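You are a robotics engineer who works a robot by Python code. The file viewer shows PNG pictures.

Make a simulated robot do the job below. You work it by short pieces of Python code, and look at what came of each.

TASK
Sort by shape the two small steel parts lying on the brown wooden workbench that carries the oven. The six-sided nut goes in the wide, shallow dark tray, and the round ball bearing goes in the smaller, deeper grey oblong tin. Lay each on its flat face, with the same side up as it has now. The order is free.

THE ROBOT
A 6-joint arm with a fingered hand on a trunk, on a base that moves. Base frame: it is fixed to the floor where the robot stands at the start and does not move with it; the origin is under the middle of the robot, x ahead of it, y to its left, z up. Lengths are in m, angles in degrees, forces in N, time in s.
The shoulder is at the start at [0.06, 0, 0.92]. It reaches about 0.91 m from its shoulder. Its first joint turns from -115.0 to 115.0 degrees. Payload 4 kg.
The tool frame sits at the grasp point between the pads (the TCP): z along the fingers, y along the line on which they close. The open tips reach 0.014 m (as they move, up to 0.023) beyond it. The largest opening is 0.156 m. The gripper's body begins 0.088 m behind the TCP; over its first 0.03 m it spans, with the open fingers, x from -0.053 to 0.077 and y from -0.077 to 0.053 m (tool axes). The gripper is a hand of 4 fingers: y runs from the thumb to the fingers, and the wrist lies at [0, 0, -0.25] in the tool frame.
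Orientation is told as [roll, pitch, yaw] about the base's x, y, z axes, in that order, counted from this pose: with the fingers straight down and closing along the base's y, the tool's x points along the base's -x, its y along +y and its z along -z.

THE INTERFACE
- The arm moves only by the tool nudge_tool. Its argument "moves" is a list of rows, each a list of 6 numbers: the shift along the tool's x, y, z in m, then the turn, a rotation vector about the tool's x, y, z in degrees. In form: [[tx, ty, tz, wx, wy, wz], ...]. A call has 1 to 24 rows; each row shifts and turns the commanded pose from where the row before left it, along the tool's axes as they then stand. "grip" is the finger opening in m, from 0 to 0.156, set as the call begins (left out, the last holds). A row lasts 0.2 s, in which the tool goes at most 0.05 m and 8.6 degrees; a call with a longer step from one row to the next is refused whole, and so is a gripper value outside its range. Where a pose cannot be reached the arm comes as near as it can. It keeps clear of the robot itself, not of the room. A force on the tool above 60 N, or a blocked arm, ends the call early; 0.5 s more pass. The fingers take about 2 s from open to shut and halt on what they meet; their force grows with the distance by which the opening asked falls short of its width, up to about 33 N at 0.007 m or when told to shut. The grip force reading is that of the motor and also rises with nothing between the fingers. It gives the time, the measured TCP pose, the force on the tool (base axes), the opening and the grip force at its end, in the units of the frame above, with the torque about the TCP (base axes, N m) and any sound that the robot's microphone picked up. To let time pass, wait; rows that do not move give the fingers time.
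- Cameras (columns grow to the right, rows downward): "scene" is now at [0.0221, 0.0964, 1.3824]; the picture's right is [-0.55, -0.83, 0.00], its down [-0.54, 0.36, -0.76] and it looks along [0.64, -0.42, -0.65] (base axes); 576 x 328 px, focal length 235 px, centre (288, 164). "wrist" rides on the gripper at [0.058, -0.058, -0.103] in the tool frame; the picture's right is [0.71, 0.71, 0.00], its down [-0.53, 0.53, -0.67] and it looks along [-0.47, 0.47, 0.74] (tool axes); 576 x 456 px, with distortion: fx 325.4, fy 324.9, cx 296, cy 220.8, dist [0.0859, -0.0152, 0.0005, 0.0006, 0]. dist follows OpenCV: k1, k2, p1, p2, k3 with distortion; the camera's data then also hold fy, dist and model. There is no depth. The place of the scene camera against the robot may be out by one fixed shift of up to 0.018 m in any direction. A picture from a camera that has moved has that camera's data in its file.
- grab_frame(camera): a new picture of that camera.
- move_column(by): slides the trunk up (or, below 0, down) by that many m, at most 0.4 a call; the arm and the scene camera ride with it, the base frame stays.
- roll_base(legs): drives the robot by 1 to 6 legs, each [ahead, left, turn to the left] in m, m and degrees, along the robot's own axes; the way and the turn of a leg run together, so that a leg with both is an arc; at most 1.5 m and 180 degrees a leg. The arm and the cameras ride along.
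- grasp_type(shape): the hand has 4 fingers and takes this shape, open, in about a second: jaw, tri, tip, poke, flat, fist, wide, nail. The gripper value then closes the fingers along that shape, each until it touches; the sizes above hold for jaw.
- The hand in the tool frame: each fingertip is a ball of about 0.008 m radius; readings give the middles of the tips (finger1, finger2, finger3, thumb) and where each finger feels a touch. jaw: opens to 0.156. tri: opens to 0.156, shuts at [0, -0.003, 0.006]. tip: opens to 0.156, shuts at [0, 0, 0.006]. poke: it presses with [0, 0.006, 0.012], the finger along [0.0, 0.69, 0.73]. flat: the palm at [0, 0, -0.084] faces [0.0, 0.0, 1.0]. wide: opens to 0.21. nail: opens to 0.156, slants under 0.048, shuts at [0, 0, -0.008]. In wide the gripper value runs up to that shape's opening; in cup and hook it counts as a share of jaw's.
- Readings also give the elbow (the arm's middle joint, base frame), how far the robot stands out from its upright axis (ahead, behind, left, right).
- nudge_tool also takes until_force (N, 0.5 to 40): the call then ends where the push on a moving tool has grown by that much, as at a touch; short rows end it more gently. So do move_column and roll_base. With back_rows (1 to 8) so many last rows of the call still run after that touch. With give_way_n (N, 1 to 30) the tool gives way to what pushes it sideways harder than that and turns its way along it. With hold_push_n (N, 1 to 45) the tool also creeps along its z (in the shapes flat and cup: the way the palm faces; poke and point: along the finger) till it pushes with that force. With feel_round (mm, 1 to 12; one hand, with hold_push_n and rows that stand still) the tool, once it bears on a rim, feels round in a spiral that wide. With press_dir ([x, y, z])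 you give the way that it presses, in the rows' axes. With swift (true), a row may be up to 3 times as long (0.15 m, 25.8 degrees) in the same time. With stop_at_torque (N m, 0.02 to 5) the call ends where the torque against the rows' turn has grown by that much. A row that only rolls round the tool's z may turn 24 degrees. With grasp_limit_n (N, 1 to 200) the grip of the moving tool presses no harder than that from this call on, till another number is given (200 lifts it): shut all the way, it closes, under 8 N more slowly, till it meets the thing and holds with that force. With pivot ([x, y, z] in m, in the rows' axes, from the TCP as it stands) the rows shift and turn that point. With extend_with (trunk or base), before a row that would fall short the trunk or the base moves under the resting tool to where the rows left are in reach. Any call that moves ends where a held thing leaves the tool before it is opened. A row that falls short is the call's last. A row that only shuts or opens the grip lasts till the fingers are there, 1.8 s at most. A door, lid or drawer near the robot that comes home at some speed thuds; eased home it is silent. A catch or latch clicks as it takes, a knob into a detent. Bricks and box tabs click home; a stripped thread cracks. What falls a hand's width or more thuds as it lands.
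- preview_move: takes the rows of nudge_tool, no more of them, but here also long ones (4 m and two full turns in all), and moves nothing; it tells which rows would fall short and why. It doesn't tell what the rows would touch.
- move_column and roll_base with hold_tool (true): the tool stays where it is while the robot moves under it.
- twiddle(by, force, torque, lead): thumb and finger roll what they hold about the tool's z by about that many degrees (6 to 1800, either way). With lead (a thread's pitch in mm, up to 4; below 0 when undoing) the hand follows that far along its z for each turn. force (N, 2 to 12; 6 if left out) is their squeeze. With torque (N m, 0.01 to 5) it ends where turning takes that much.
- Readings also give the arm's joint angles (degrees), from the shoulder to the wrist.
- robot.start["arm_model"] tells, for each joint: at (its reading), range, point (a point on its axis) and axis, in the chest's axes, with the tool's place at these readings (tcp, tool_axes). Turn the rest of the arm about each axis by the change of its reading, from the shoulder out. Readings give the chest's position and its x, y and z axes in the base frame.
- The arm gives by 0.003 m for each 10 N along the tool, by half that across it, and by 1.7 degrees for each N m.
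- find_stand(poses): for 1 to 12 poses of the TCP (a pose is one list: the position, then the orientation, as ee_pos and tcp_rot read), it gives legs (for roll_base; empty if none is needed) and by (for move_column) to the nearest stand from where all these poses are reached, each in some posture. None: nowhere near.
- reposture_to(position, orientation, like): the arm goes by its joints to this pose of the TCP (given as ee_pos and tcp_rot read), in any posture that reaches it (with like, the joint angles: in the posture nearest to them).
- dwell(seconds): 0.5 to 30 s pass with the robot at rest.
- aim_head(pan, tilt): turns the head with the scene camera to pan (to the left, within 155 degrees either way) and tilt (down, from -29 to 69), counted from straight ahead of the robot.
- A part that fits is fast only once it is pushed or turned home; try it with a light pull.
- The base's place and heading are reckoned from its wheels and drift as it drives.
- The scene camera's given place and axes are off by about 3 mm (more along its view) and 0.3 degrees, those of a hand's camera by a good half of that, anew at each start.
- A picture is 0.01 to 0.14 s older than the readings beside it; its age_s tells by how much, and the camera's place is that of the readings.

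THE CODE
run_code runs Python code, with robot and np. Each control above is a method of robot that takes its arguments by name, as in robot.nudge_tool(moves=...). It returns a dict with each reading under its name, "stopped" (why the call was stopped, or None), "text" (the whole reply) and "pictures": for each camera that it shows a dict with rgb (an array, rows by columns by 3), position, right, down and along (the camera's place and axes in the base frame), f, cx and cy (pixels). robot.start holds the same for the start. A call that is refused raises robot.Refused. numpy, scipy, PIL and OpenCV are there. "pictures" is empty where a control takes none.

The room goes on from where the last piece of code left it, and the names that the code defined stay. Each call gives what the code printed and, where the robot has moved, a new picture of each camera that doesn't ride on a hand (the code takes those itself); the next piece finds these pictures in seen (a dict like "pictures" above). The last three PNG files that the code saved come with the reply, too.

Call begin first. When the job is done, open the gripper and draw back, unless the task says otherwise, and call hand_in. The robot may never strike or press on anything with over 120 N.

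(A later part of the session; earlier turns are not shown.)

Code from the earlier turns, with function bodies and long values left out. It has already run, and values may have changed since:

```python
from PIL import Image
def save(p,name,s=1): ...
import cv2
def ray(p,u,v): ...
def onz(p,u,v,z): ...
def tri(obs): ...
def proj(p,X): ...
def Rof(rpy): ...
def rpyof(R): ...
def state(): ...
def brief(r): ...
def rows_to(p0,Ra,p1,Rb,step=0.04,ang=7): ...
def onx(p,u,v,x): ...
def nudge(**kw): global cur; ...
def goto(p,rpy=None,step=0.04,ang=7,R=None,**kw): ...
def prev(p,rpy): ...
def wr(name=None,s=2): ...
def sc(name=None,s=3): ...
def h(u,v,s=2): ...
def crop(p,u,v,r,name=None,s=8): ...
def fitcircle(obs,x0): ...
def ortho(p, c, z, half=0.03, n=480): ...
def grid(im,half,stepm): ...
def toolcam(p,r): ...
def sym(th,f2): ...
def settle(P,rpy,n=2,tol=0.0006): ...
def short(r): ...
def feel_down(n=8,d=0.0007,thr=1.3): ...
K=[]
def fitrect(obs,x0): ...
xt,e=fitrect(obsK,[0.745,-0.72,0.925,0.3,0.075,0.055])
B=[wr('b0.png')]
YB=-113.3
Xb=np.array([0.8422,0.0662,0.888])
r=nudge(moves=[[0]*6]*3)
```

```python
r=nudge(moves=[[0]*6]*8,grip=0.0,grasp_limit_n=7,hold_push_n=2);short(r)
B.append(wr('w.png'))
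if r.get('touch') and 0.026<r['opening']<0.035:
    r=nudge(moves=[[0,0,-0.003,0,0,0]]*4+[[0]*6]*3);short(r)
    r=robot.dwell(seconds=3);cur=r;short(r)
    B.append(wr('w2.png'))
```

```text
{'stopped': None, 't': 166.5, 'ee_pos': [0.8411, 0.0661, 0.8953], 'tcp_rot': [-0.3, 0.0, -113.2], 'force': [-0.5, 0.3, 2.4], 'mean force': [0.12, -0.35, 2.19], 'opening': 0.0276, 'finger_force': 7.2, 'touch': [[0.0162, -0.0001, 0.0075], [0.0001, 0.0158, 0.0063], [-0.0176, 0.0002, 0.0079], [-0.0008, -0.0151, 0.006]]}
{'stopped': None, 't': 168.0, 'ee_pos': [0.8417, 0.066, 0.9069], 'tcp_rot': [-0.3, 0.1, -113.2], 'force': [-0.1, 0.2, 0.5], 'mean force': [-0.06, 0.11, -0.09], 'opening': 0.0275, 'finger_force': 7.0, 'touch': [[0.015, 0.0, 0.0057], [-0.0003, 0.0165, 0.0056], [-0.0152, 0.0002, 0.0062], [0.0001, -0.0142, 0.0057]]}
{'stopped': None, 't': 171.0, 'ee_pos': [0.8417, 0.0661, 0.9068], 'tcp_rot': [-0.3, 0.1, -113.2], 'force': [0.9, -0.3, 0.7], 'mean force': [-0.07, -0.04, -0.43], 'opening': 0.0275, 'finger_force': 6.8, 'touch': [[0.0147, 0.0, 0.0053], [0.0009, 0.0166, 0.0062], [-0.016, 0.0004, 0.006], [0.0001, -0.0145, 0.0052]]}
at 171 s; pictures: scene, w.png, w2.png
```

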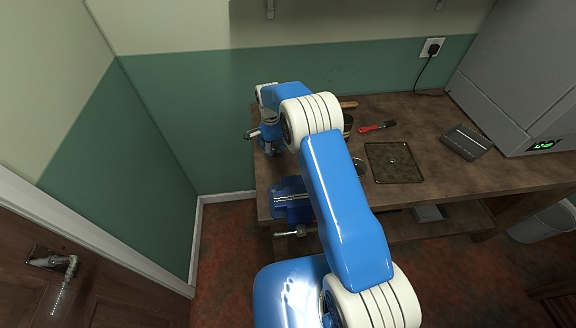

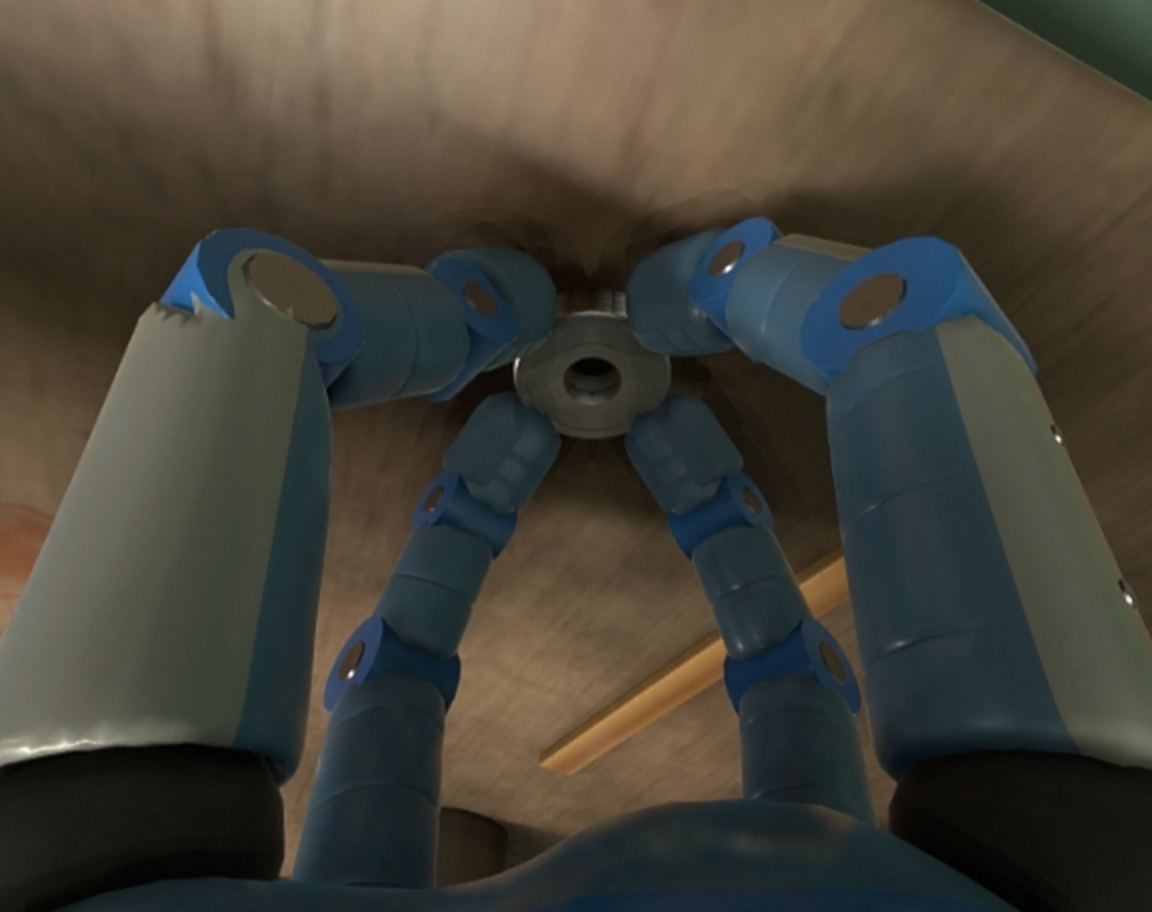

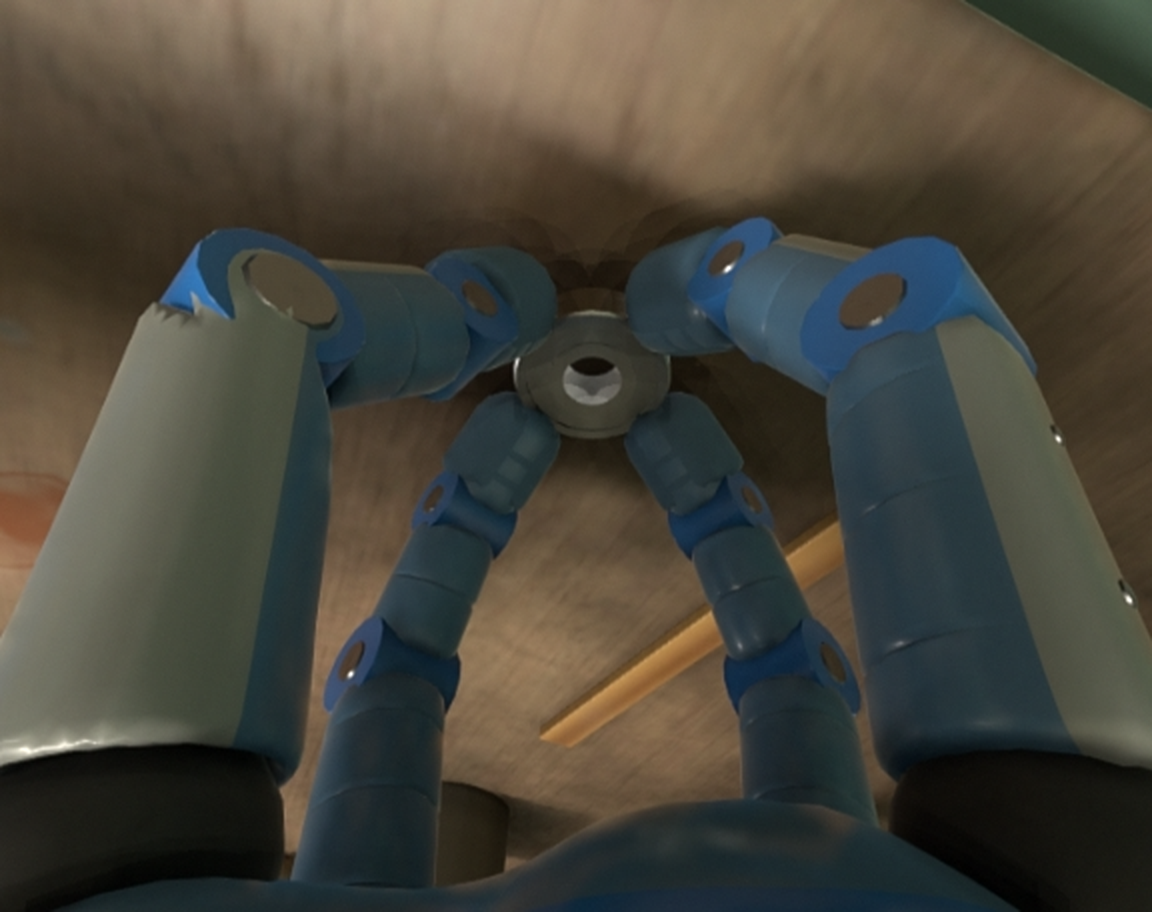

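```python
r=goto([0.835,0.06,1.035],[0,0,YB],step=0.012);short(r)
r=goto([0.76,-0.07,1.04],[0,0,YB],step=0.02);short(r)
if not r['stopped']:
    r=robot.roll_base(legs=[[-0.015,-0.2,0]]);cur=r;brief(r);short(r)
    if not r['stopped']:
        r=robot.roll_base(legs=[[0,-0.32,0]]);cur=r;brief(r);short(r)
r=nudge(moves=[[0]*6]*3);short(r)
K.append(wr('w.png'))
```

```text
{'stopped': None, 't': 173.8, 'ee_pos': [0.8332, 0.0613, 1.0352], 'tcp_rot': [0.4, 0.2, -113.6], 'force': [1.3, -0.9, -0.1], 'mean force': None, 'opening': 0.0276, 'finger_force': 7.2, 'touch': [[0.0151, -0.0002, 0.0065], [0.0, 0.0154, 0.0061], [-0.0152, 0.0007, 0.0066], [0.0008, -0.0149, 0.0056]]}
{'stopped': None, 't': 175.8, 'ee_pos': [0.7614, -0.0697, 1.0406], 'tcp_rot': [0.0, -0.2, -113.2], 'force': [0.3, -1.2, -0.1], 'mean force': None, 'opening': 0.0276, 'finger_force': 7.0, 'touch': [[0.015, 0.0008, 0.0061], [0.0004, 0.0155, 0.0051], [-0.0154, -0.0001, 0.006], [0.0, -0.0156, 0.0055]]}
{'stopped': None, 't': 179.6, 'ee_pos': [0.7455, -0.2719, 1.0409], 'tcp_rot': [0.0, -0.3, -113.2], 'force': [0.1, -0.2, 0.0], 'opening': 0.0282, 'finger_force': 7.1, 'joint angles': [5.3, 29.1, 0.0, 88.9, -0.3, 62.1, 18.1], 'robot x, y, heading': [0.1799, -0.2274, 0.1], 'chest position': [0.1794, -0.2249, 1.1693], 'stands out': [0.629, 0.317, 0.371, 0.372]}
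touch [[0.0153, -0.0005, 0.0062], [-0.0004, 0.0156, 0.006], [-0.0166, 0.0006, 0.0067], [0.0003, -0.0144, 0.0064]]
{'stopped': None, 't': 179.6, 'ee_pos': [0.7455, -0.2719, 1.0409], 'tcp_rot': [0.0, -0.3, -113.2], 'force': [0.1, -0.2, 0.0], 'mean force': None, 'opening': 0.0282, 'finger_force': 7.1, 'touch': [[0.0153, -0.0005, 0.0062], [-0.0004, 0.0156, 0.006], [-0.0166, 0.0006, 0.0067], [0.0003, -0.0144, 0.0064]]}
{'stopped': None, 't': 184.6, 'ee_pos': [0.7476, -0.5932, 1.0418], 'tcp_rot': [0.0, -0.2, -113.0], 'force': [-0.1, 1.5, -0.4], 'opening': 0.0276, 'finger_force': 7.2, 'joint angles': [5.2, 29.1, 0.0, 88.8, -0.3, 62.1, 18.1], 'robot x, y, heading': [0.1846, -0.5431, 0.4], 'chest position': [0.1823, -0.5487, 1.1703], 'stands out': [0.629, 0.317, 0.371, 0.371]}
touch [[0.0147, -0.0007, 0.0058], [-0.0006, 0.0158, 0.0057], [-0.0163, 0.0, 0.0068], [-0.0006, -0.0156, 0.0059]]
{'stopped': None, 't': 184.6, 'ee_pos': [0.7476, -0.5932, 1.0418], 'tcp_rot': [0.0, -0.2, -113.0], 'force': [-0.1, 1.5, -0.4], 'mean force': None, 'opening': 0.0276, 'finger_force': 7.2, 'touch': [[0.0147, -0.0007, 0.0058], [-0.0006, 0.0158, 0.0057], [-0.0163, 0.0, 0.0068], [-0.0006, -0.0156, 0.0059]]}
{'stopped': None, 't': 185.3, 'ee_pos': [0.7479, -0.5935, 1.0417], 'tcp_rot': [0.0, -0.2, -113.0], 'force': [-0.5, 0.0, -1.0], 'mean force': [0.03, -0.07, -0.27], 'opening': 0.0283, 'finger_force': 6.6, 'touch': [[0.0154, 0.0002, 0.0059], [-0.0003, 0.0163, 0.0063], [-0.0157, -0.0006, 0.0059], [-0.0002, -0.0152, 0.0061]]}
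at 185 s; pictures: scene, w.png
```

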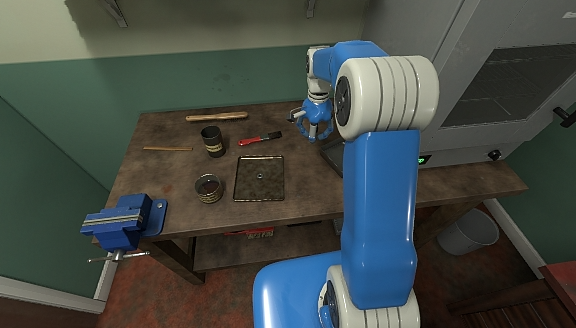

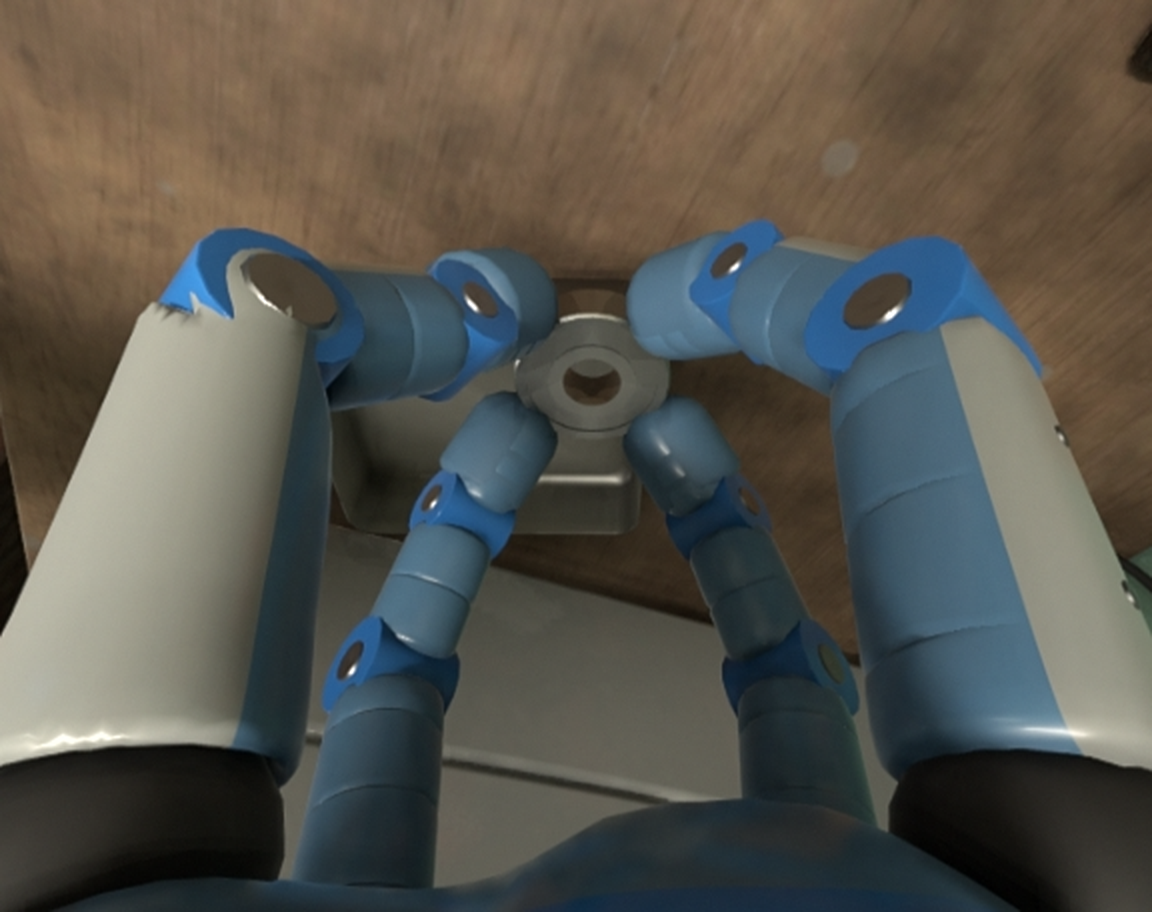

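```python
r=goto([0.745,-0.69,1.04],[0,0,YB],step=0.01,until_force=4);short(r)
r=nudge(moves=[[0]*6]*2);brief(r)
K.append(wr('w.png'))
def drawrect(im,c,half,x):
    im=im.copy();n=im.shape[0];cs,sn=np.cos(x[3]),np.sin(x[3]);pts=[]
    for a,b in[(1,1),(1,-1),(-1,-1),(-1,1)]:
        X=x[0]+cs*a*x[4]-sn*b*x[5];Y=x[1]+sn*a*x[4]+cs*b*x[5]
        pts.append([(n-1)/2*(1-(Y-c[1])/half),(n-1)/2*(1-(X-c[0])/half)])
    cv2.polylines(im,[np.round(pts).astype(np.int32)],True,(255,255,0),1);return im
Image.fromarray(np.hstack([drawrect(grid(ortho(p,xt[:2],0.918,0.15,720),0.15,0.05),xt[:2],0.15,xt) for p in K[2:]])).save('c.png')
```

```text
{'stopped': None, 't': 189.7, 'ee_pos': [0.7441, -0.6899, 1.0409], 'tcp_rot': [0.0, -0.1, -113.0], 'force': [0.4, 0.6, 0.2], 'mean force': None, 'opening': 0.0277, 'finger_force': 7.4, 'touch': [[0.0153, 0.0004, 0.0063], [-0.0001, 0.0154, 0.0058], [-0.0164, 0.0002, 0.0063], [-0.0007, -0.0143, 0.0062]]}
{'stopped': None, 't': 190.1, 'ee_pos': [0.7441, -0.6899, 1.0408], 'tcp_rot': [0.0, -0.2, -113.0], 'force': [-0.2, 0.0, -0.7], 'opening': 0.0279, 'finger_force': 7.6, 'joint angles': [15.9, 31.7, 0.0, 85.0, -0.3, 63.3, 7.5], 'robot x, y, heading': [0.1846, -0.543, 0.4], 'chest position': [0.1825, -0.5491, 1.1703], 'stands out': [0.625, 0.317, 0.371, 0.371]}
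touch [[0.0146, 0.0, 0.0058], [0.0007, 0.0158, 0.0064], [-0.0157, 0.0001, 0.0051], [0.0, -0.0149, 0.0059]]
at 190 s; pictures: scene, w.png, c.png
```

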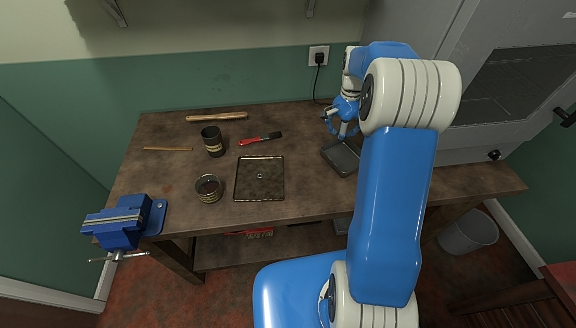

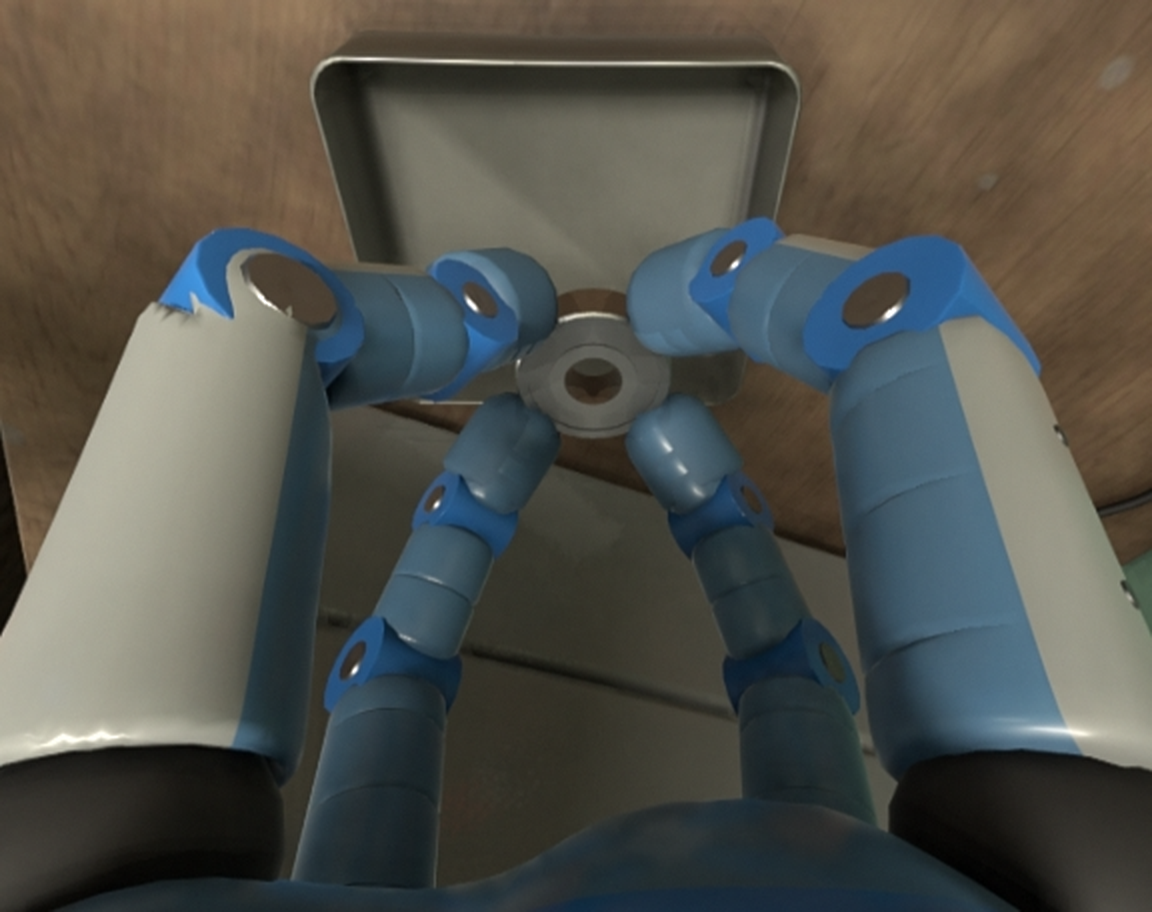

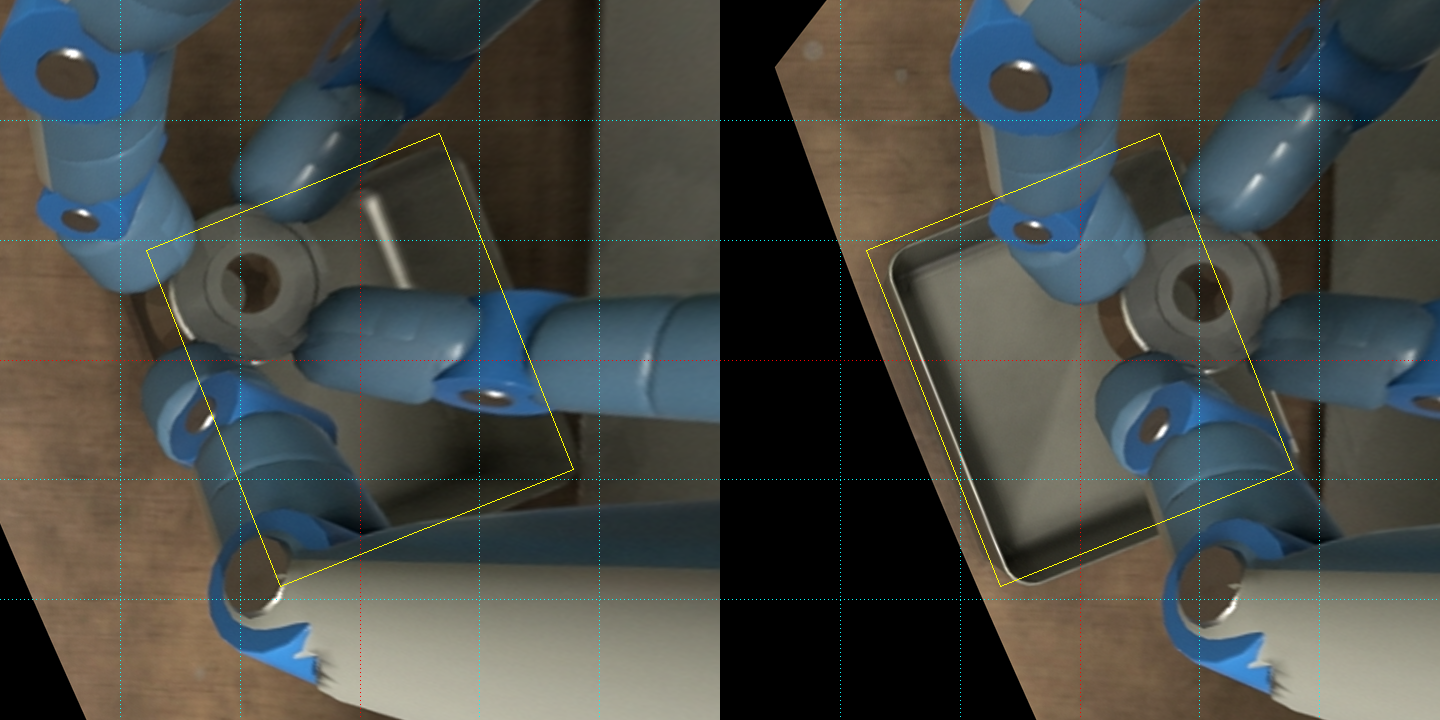

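```python
obs2=[(K[3],[(360,60),(550,63),(750,64),(800,110),(785,200),(745,375),(700,406),(440,402),(355,250),(318,120)]),
      (K[2],[(540,534),(600,534),(390,534),(337,480),(640,500)])]
xt2,e=fitrect(obs2,xt);print(xt2,np.degrees(xt2[3]),e)
C=xt2[:2]+np.array([0,0.001])
r=goto([C[0],C[1],1.0],[0,0,YB],step=0.006,until_force=3);short(r)
if not r['stopped']:
    r=goto([C[0],C[1],0.945],[0,0,YB],step=0.008,until_force=3);short(r)
r=nudge(moves=[[0]*6]*2);short(r)
K.append(wr('w.png'))
Image.fromarray(drawrect(grid(ortho(K[-1],xt2[:2],xt2[2],0.12,720),0.12,0.02),xt2[:2],0.12,xt2)).save('c.png')
```

```text
[ 0.74666675 -0.72545637  0.91841532  0.37891795  0.07552664  0.0655641 ] 21.710399079464327 0.0016255871951690454
{'stopped': None, 't': 192.8, 'ee_pos': [0.7485, -0.7241, 0.9983], 'tcp_rot': [-0.1, 0.2, -113.5], 'force': [0.2, 0.3, -0.5], 'mean force': None, 'opening': 0.0291, 'finger_force': 6.9, 'touch': [[0.016, 0.0, 0.0063], [0.0008, 0.0165, 0.0058], [-0.0156, 0.0003, 0.0057], [-0.0001, -0.0151, 0.0061]]}
{'stopped': None, 't': 195.3, 'ee_pos': [0.7473, -0.7257, 0.9453], 'tcp_rot': [-0.1, -0.3, -113.4], 'force': [0.4, 0.0, -1.3], 'mean force': None, 'opening': 0.0291, 'finger_force': 7.4, 'touch': [[0.0161, 0.0, 0.0051], [0.0007, 0.0161, 0.0058], [-0.0167, -0.0001, 0.0051], [-0.0006, -0.0148, 0.006]]}
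{'stopped': None, 't': 195.8, 'ee_pos': [0.7474, -0.7257, 0.9456], 'tcp_rot': [0.0, -0.3, -113.4], 'force': [-0.2, 0.3, -0.3], 'mean force': [0.09, -0.09, -0.07], 'opening': 0.0291, 'finger_force': 6.8, 'touch': [[0.0161, -0.0008, 0.0054], [0.0009, 0.0164, 0.0061], [-0.0167, -0.0009, 0.0058], [0.0004, -0.0148, 0.0062]]}
at 196 s; pictures: scene, w.png, c.png
```

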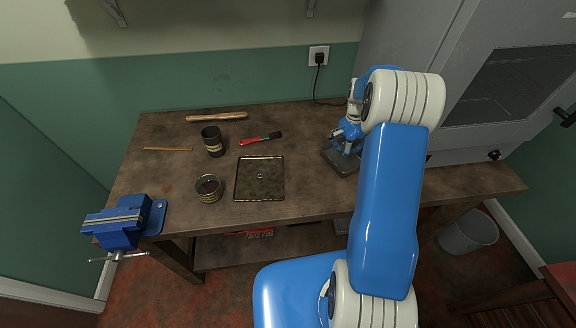

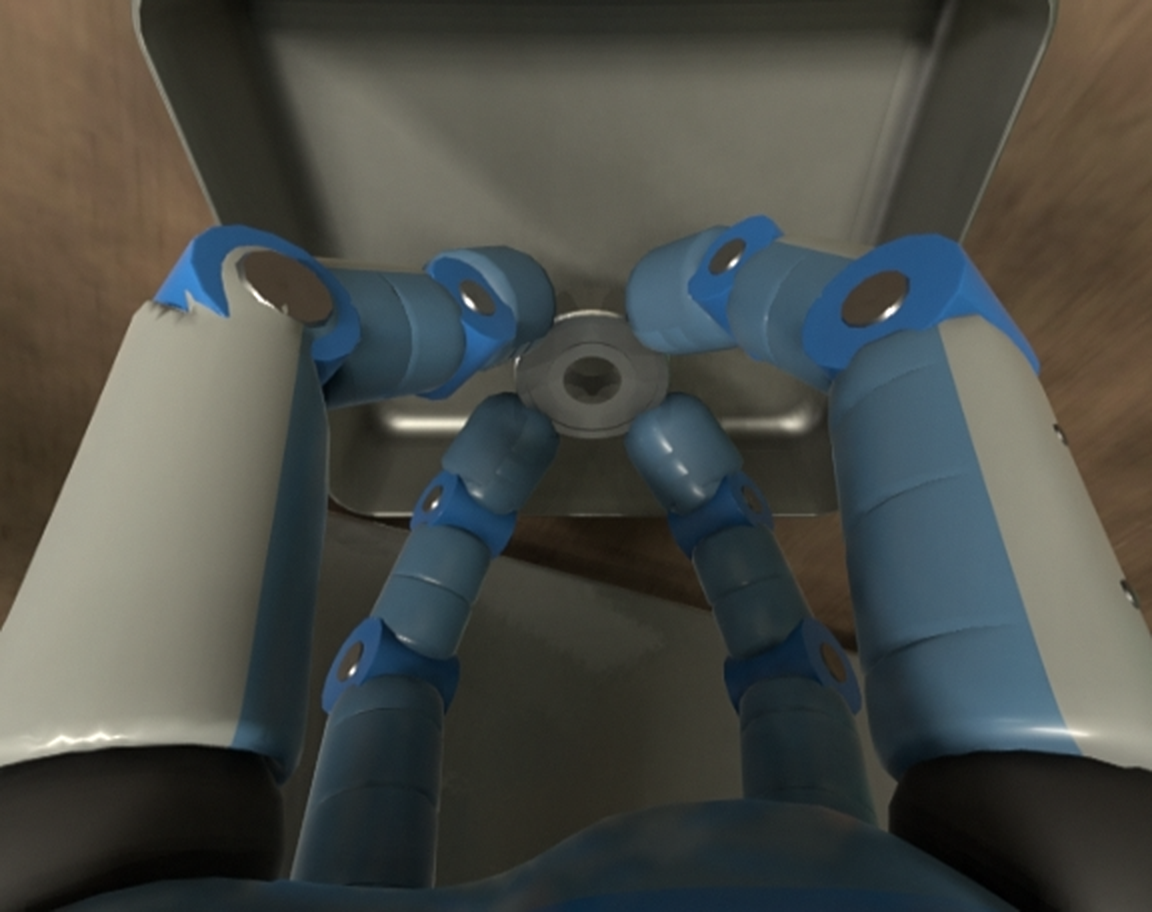

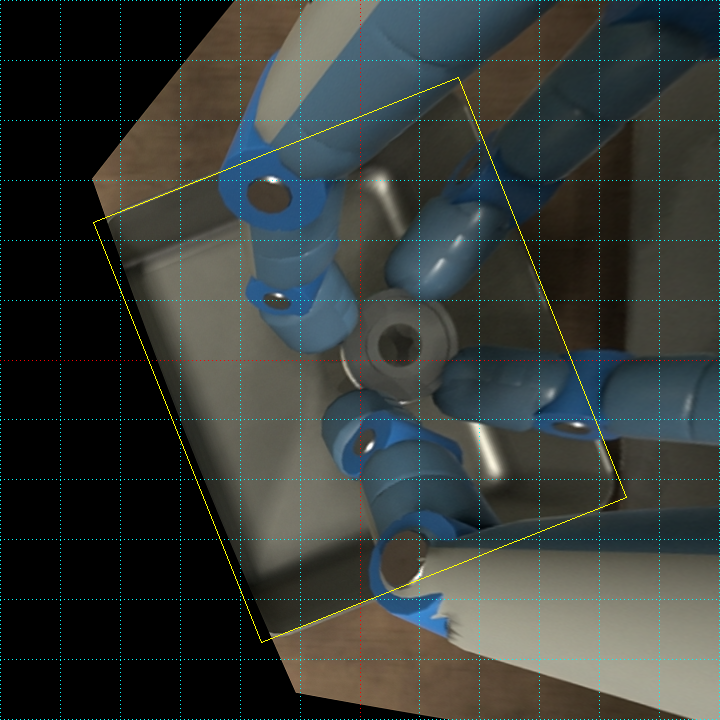

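```python
r=goto([0.7465,-0.7245,0.91],[0,0,YB],step=0.004,until_force=2.5);short(r)
if not r['stopped']:
    r=nudge(moves=[[0,0,0.001,0,0,0]]*17,until_force=2);short(r)
r=nudge(moves=[[0]*6]*3);short(r)
K.append(wr('w.png'))
```

```text
{'stopped': None, 't': 198.1, 'ee_pos': [0.7461, -0.7253, 0.9093], 'tcp_rot': [-0.1, 0.2, -113.5], 'force': [0.2, -0.5, -0.4], 'mean force': None, 'opening': 0.0291, 'finger_force': 7.2, 'touch': [[0.0157, 0.0004, 0.0062], [0.0016, 0.0162, 0.0057], [-0.0162, 0.0, 0.0059], [0.0005, -0.0143, 0.006]]}
{'stopped': "stopped in row 14: the force on the tool changed by as much as was asked; the commanded pose now lies on the row's line, as far along as the tool got", 't': 201.4, 'ee_pos': [0.7459, -0.7245, 0.8994], 'tcp_rot': [-0.1, 0.2, -113.5], 'force': [0.6, -0.5, 0.5], 'mean force': None, 'opening': 0.0288, 'finger_force': 6.9, 'touch': [[0.0157, 0.0, 0.0057], [0.0008, 0.0155, 0.0062], [-0.016, 0.0, 0.0069], [-0.0003, -0.015, 0.0059]]}
{'stopped': None, 't': 202.1, 'ee_pos': [0.746, -0.7245, 0.8994], 'tcp_rot': [-0.1, 0.2, -113.5], 'force': [-0.1, -0.3, -0.4], 'mean force': [-0.01, -0.11, 0.81], 'opening': 0.0288, 'finger_force': 6.5, 'touch': [[0.0154, -0.0012, 0.0065], [0.0006, 0.0164, 0.0062], [-0.0165, 0.0002, 0.0071], [-0.0002, -0.0147, 0.006]]}
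at 202 s; pictures: scene, w.png
```

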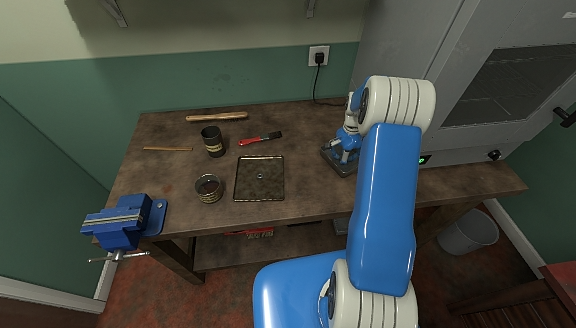

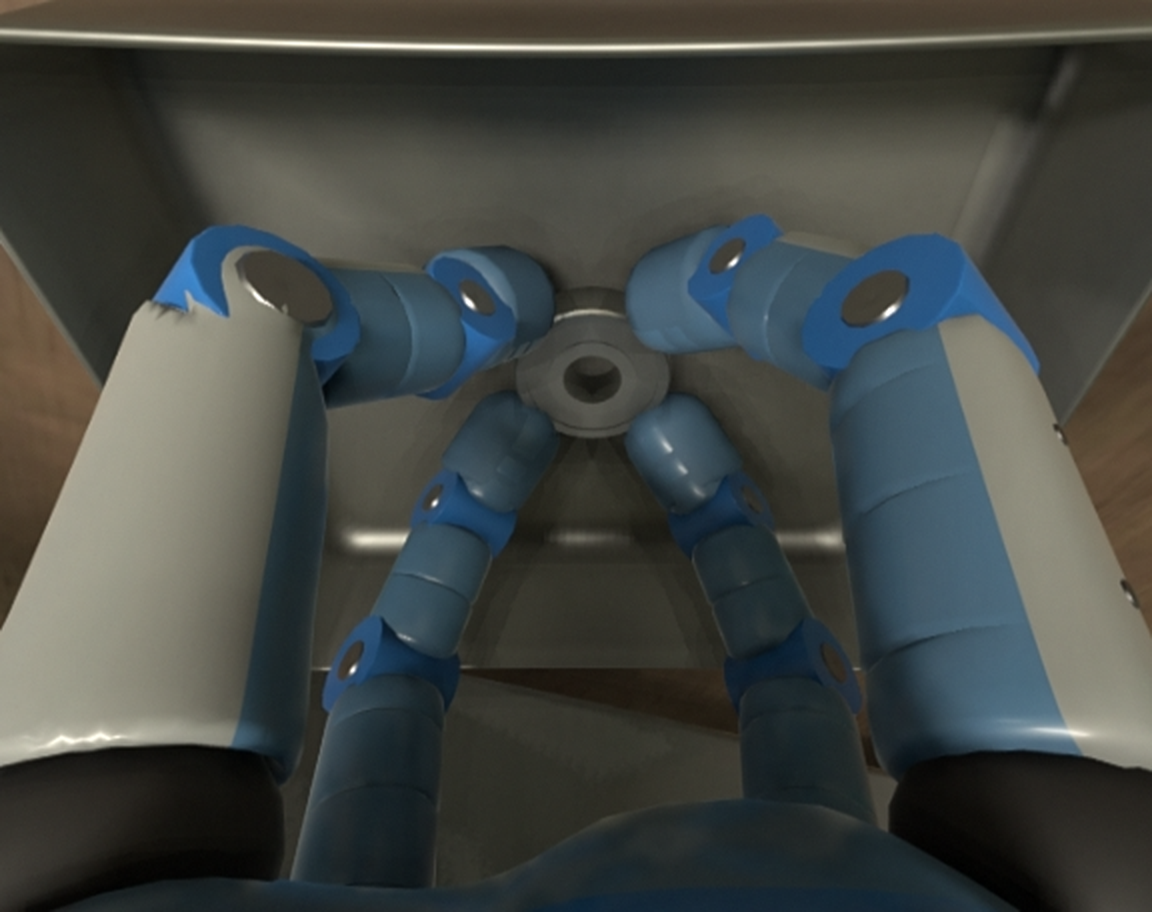

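```python
r=nudge(moves=[[0]*6]*6,grip=0.041);short(r)
K.append(wr('w.png'))
if not r.get('touch') or all((t is None or t=='-' or t[2]>0.011) for t in r['touch']):
    r=nudge(moves=[[0,0,-0.004,0,0,0]]*5+[[0,0,-0.012,0,0,0]]*6+[[0]*6]*2);short(r)
    K.append(wr('w2.png'))
```

```text
{'stopped': None, 't': 204.3, 'ee_pos': [0.746, -0.7246, 0.8996], 'tcp_rot': [-0.1, 0.2, -113.5], 'force': [0.4, -0.5, 1.4], 'mean force': [-0.09, 0.08, 1.06], 'opening': 0.0415, 'finger_force': 0.0, 'touch': [None, None, [-0.0263, -0.0002, 0.0141], None]}
{'stopped': None, 't': 207.1, 'ee_pos': [0.7455, -0.7241, 0.9916], 'tcp_rot': [-0.1, 0.2, -113.5], 'force': [0.2, 0.7, -0.2], 'mean force': [-0.09, 0.26, 0.11], 'opening': 0.0416, 'finger_force': 0.0, 'touch': None}
at 207 s; pictures: scene, w.png, w2.png
```

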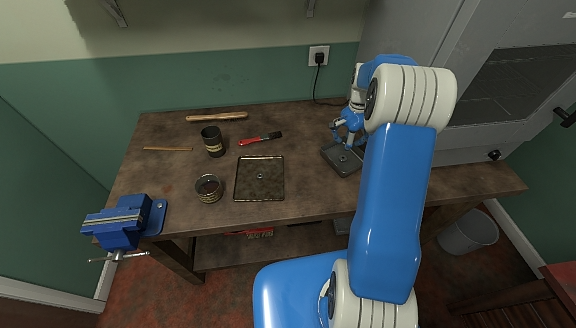

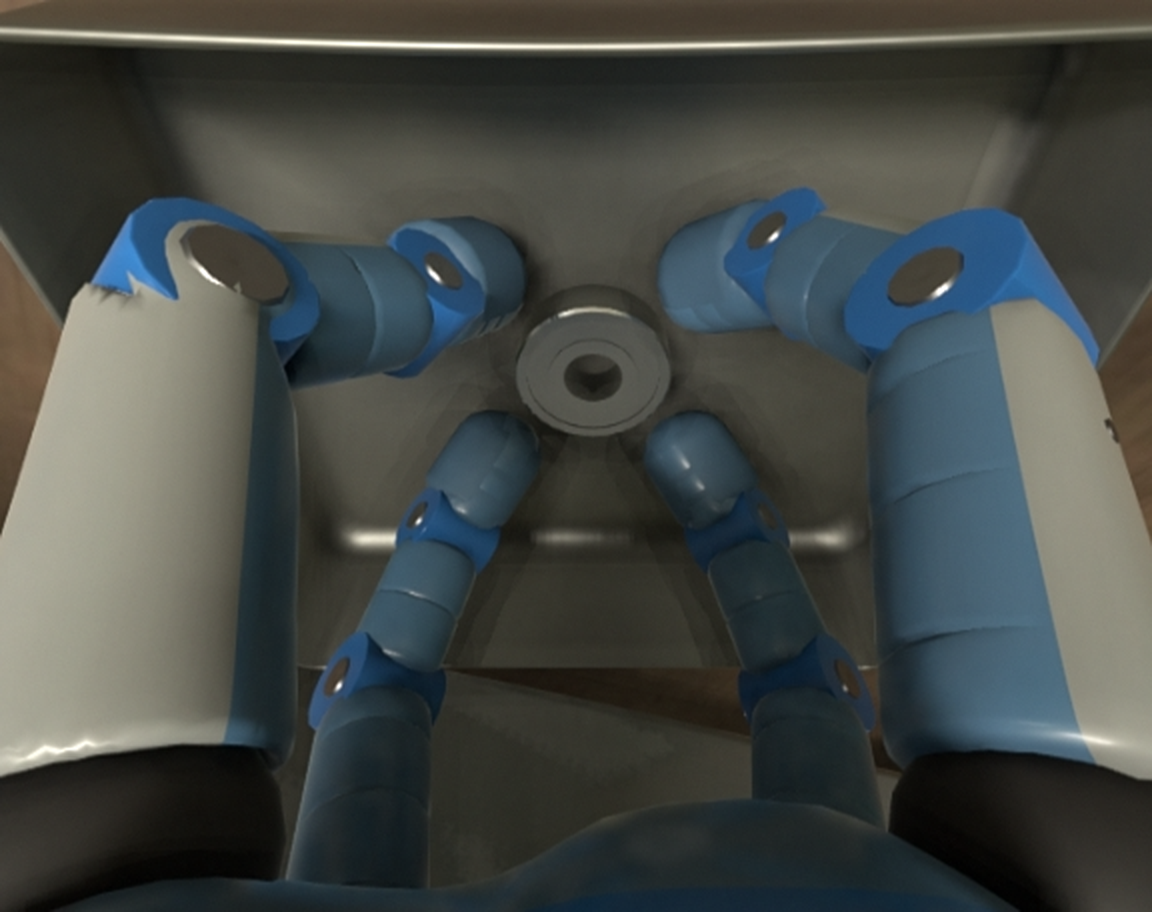

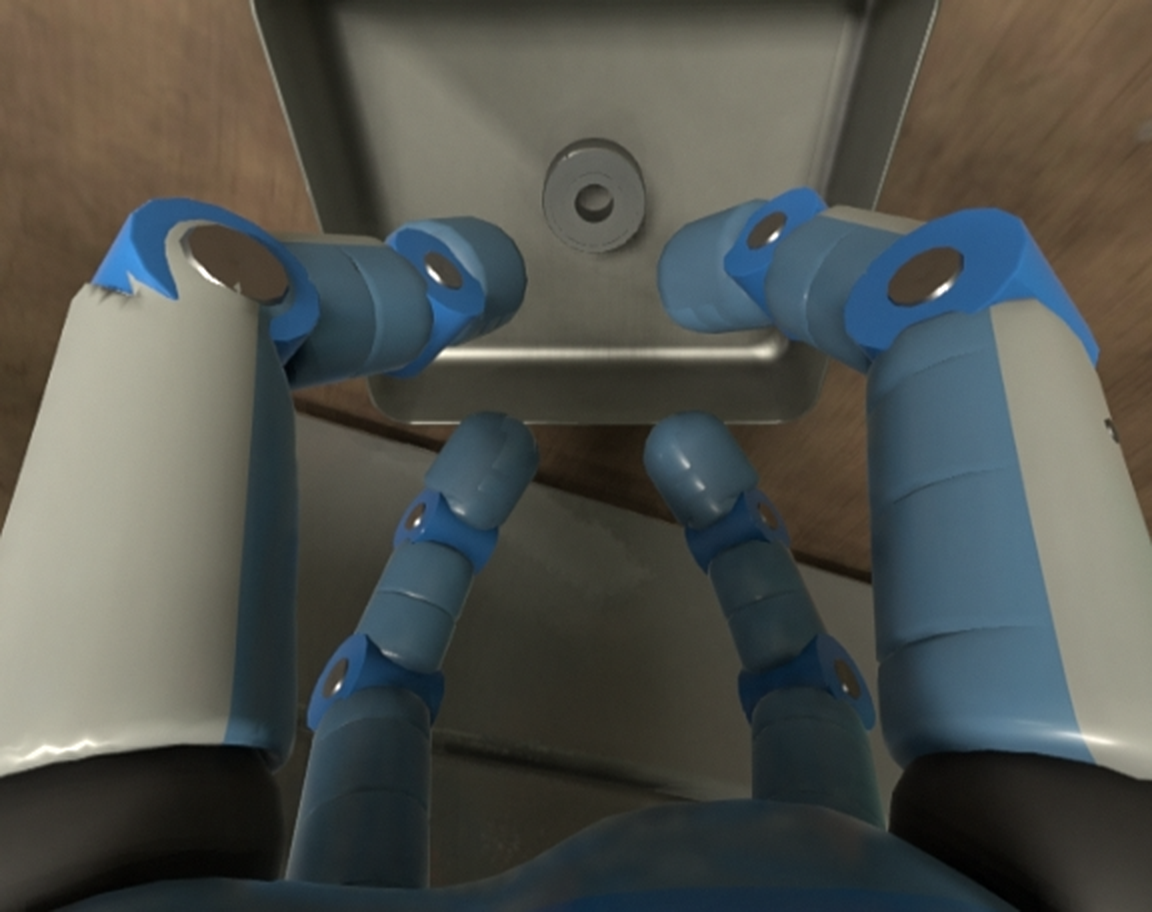

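```python
r=goto([0.72,-0.64,1.08],[0,0,YB],step=0.02);short(r)
r=goto([0.58,-0.55,1.2],[0,0,-45],step=0.03);short(r)
r=nudge(moves=[[0]*6]*2,grip=0.156,grasp_limit_n=200)
r=robot.dwell(seconds=4);cur=r;short(r)
Wf=wr('w.png');Sf=sc('s.png')
a=proj(Wf,[0.713,-0.39,0.893]);b=proj(Wf,[0.746,-0.7245,0.893])
Image.fromarray(np.hstack([np.array(crop(Wf,*a,35,s=7)),np.array(crop(Wf,*b,35,s=7))])).save('c.png')
```

```text
{'stopped': None, 't': 209.0, 'ee_pos': [0.7205, -0.6407, 1.0791], 'tcp_rot': [0.0, 0.0, -113.0], 'force': [0.3, 0.5, -0.7], 'mean force': None, 'opening': 0.0416, 'finger_force': 0.1, 'touch': None}
{'stopped': None, 't': 212.1, 'ee_pos': [0.5793, -0.5482, 1.1994], 'tcp_rot': [-0.1, -0.3, -45.3], 'force': [0.2, 0.7, 0.1], 'mean force': None, 'opening': 0.0416, 'finger_force': 0.1, 'touch': None}
{'stopped': None, 't': 218.0, 'ee_pos': [0.5783, -0.5483, 1.1994], 'tcp_rot': [0.1, -0.4, -45.5], 'force': [-0.4, 0.1, -0.4], 'mean force': [0.11, 0.02, -0.03], 'opening': 0.1553, 'finger_force': 0.1, 'touch': None}
at 218 s; pictures: scene, w.png, s.png, c.png
```

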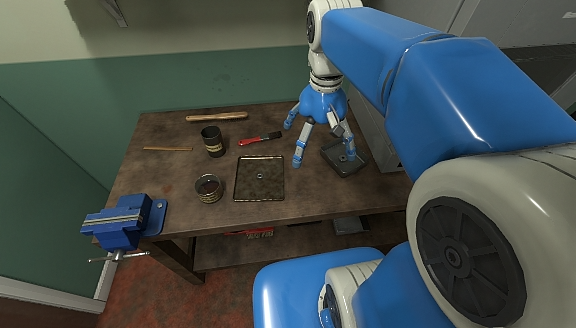

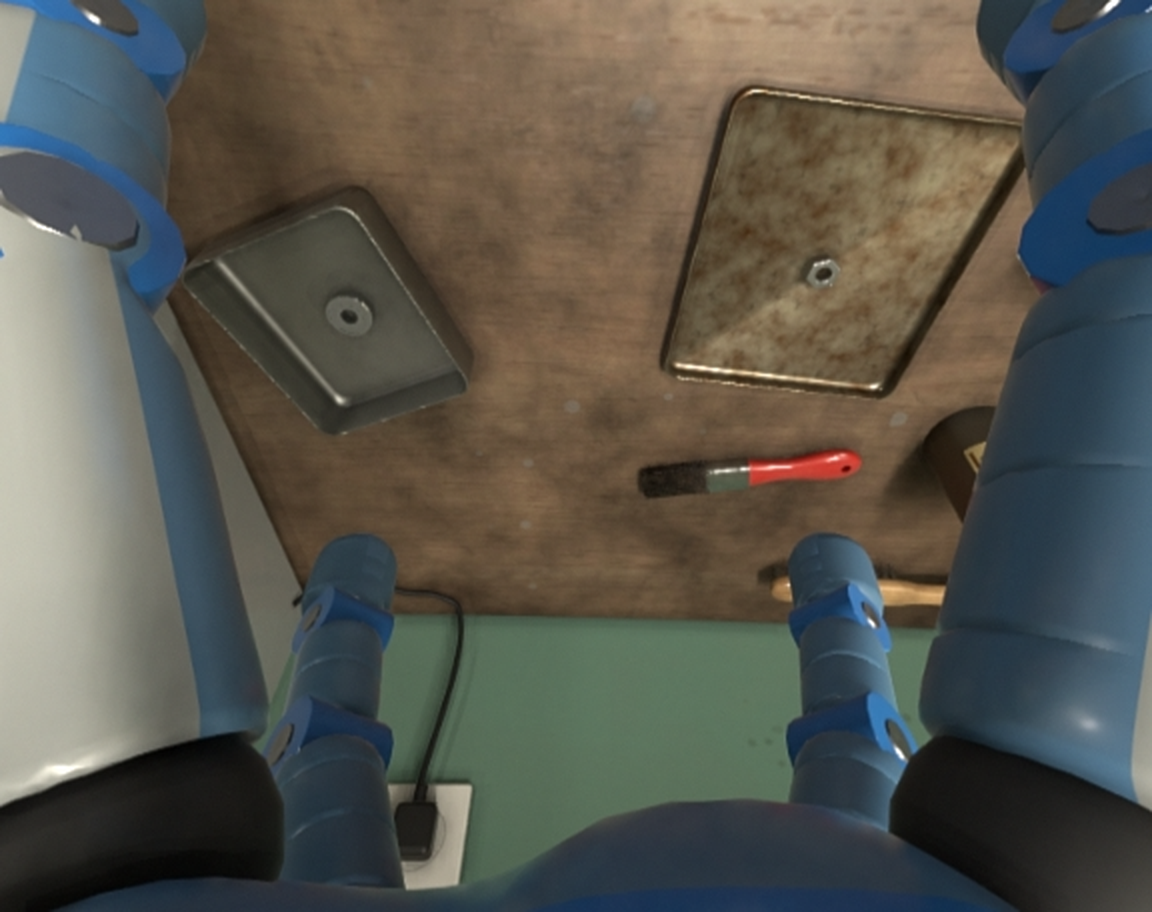

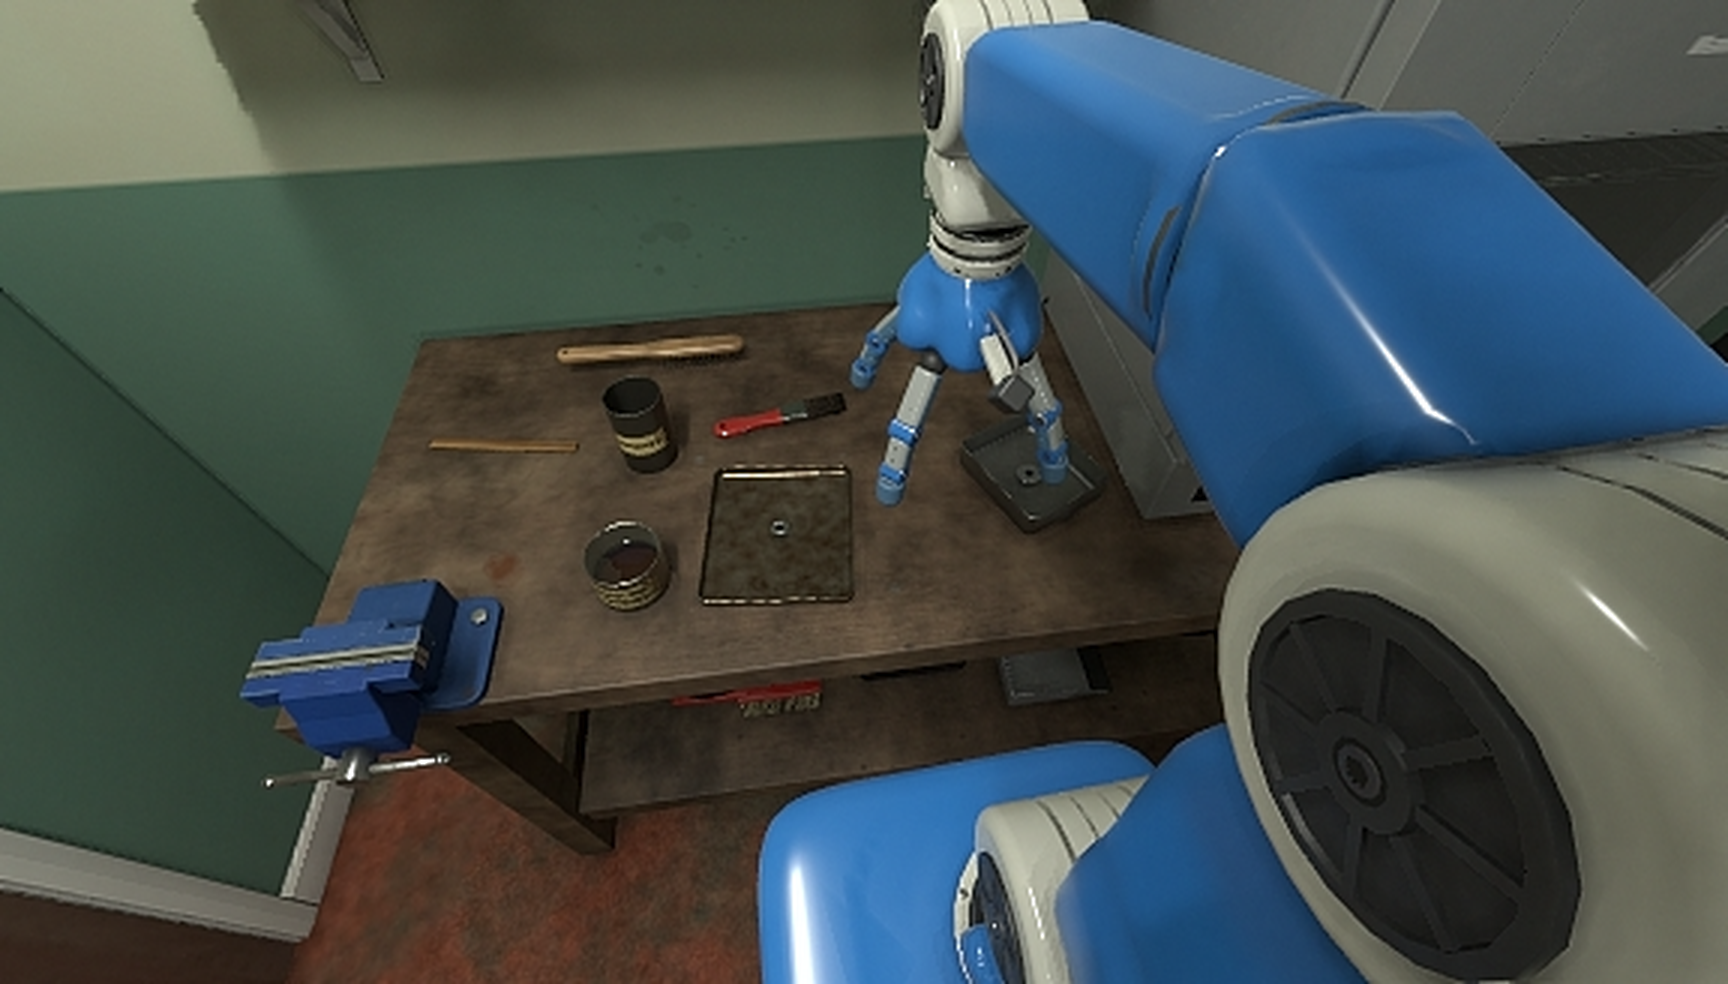

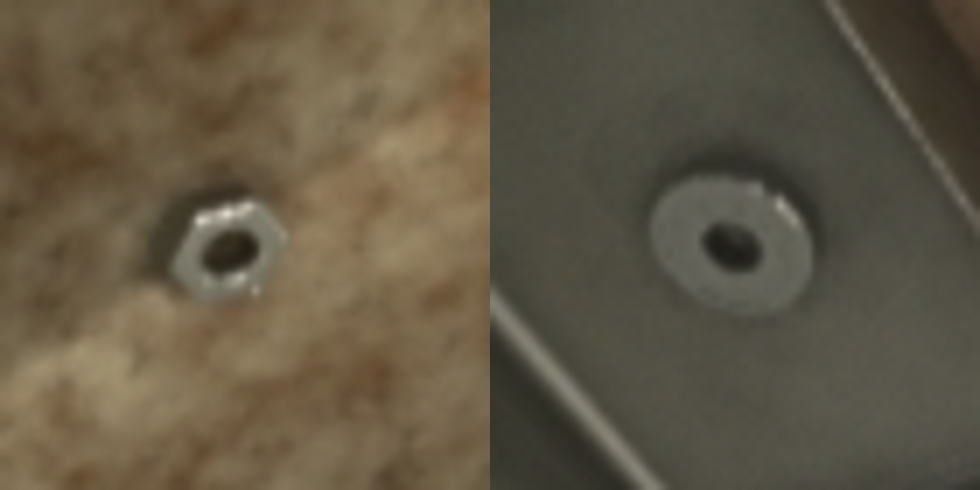

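Request:
hand_in()

```text
Handed in.
```

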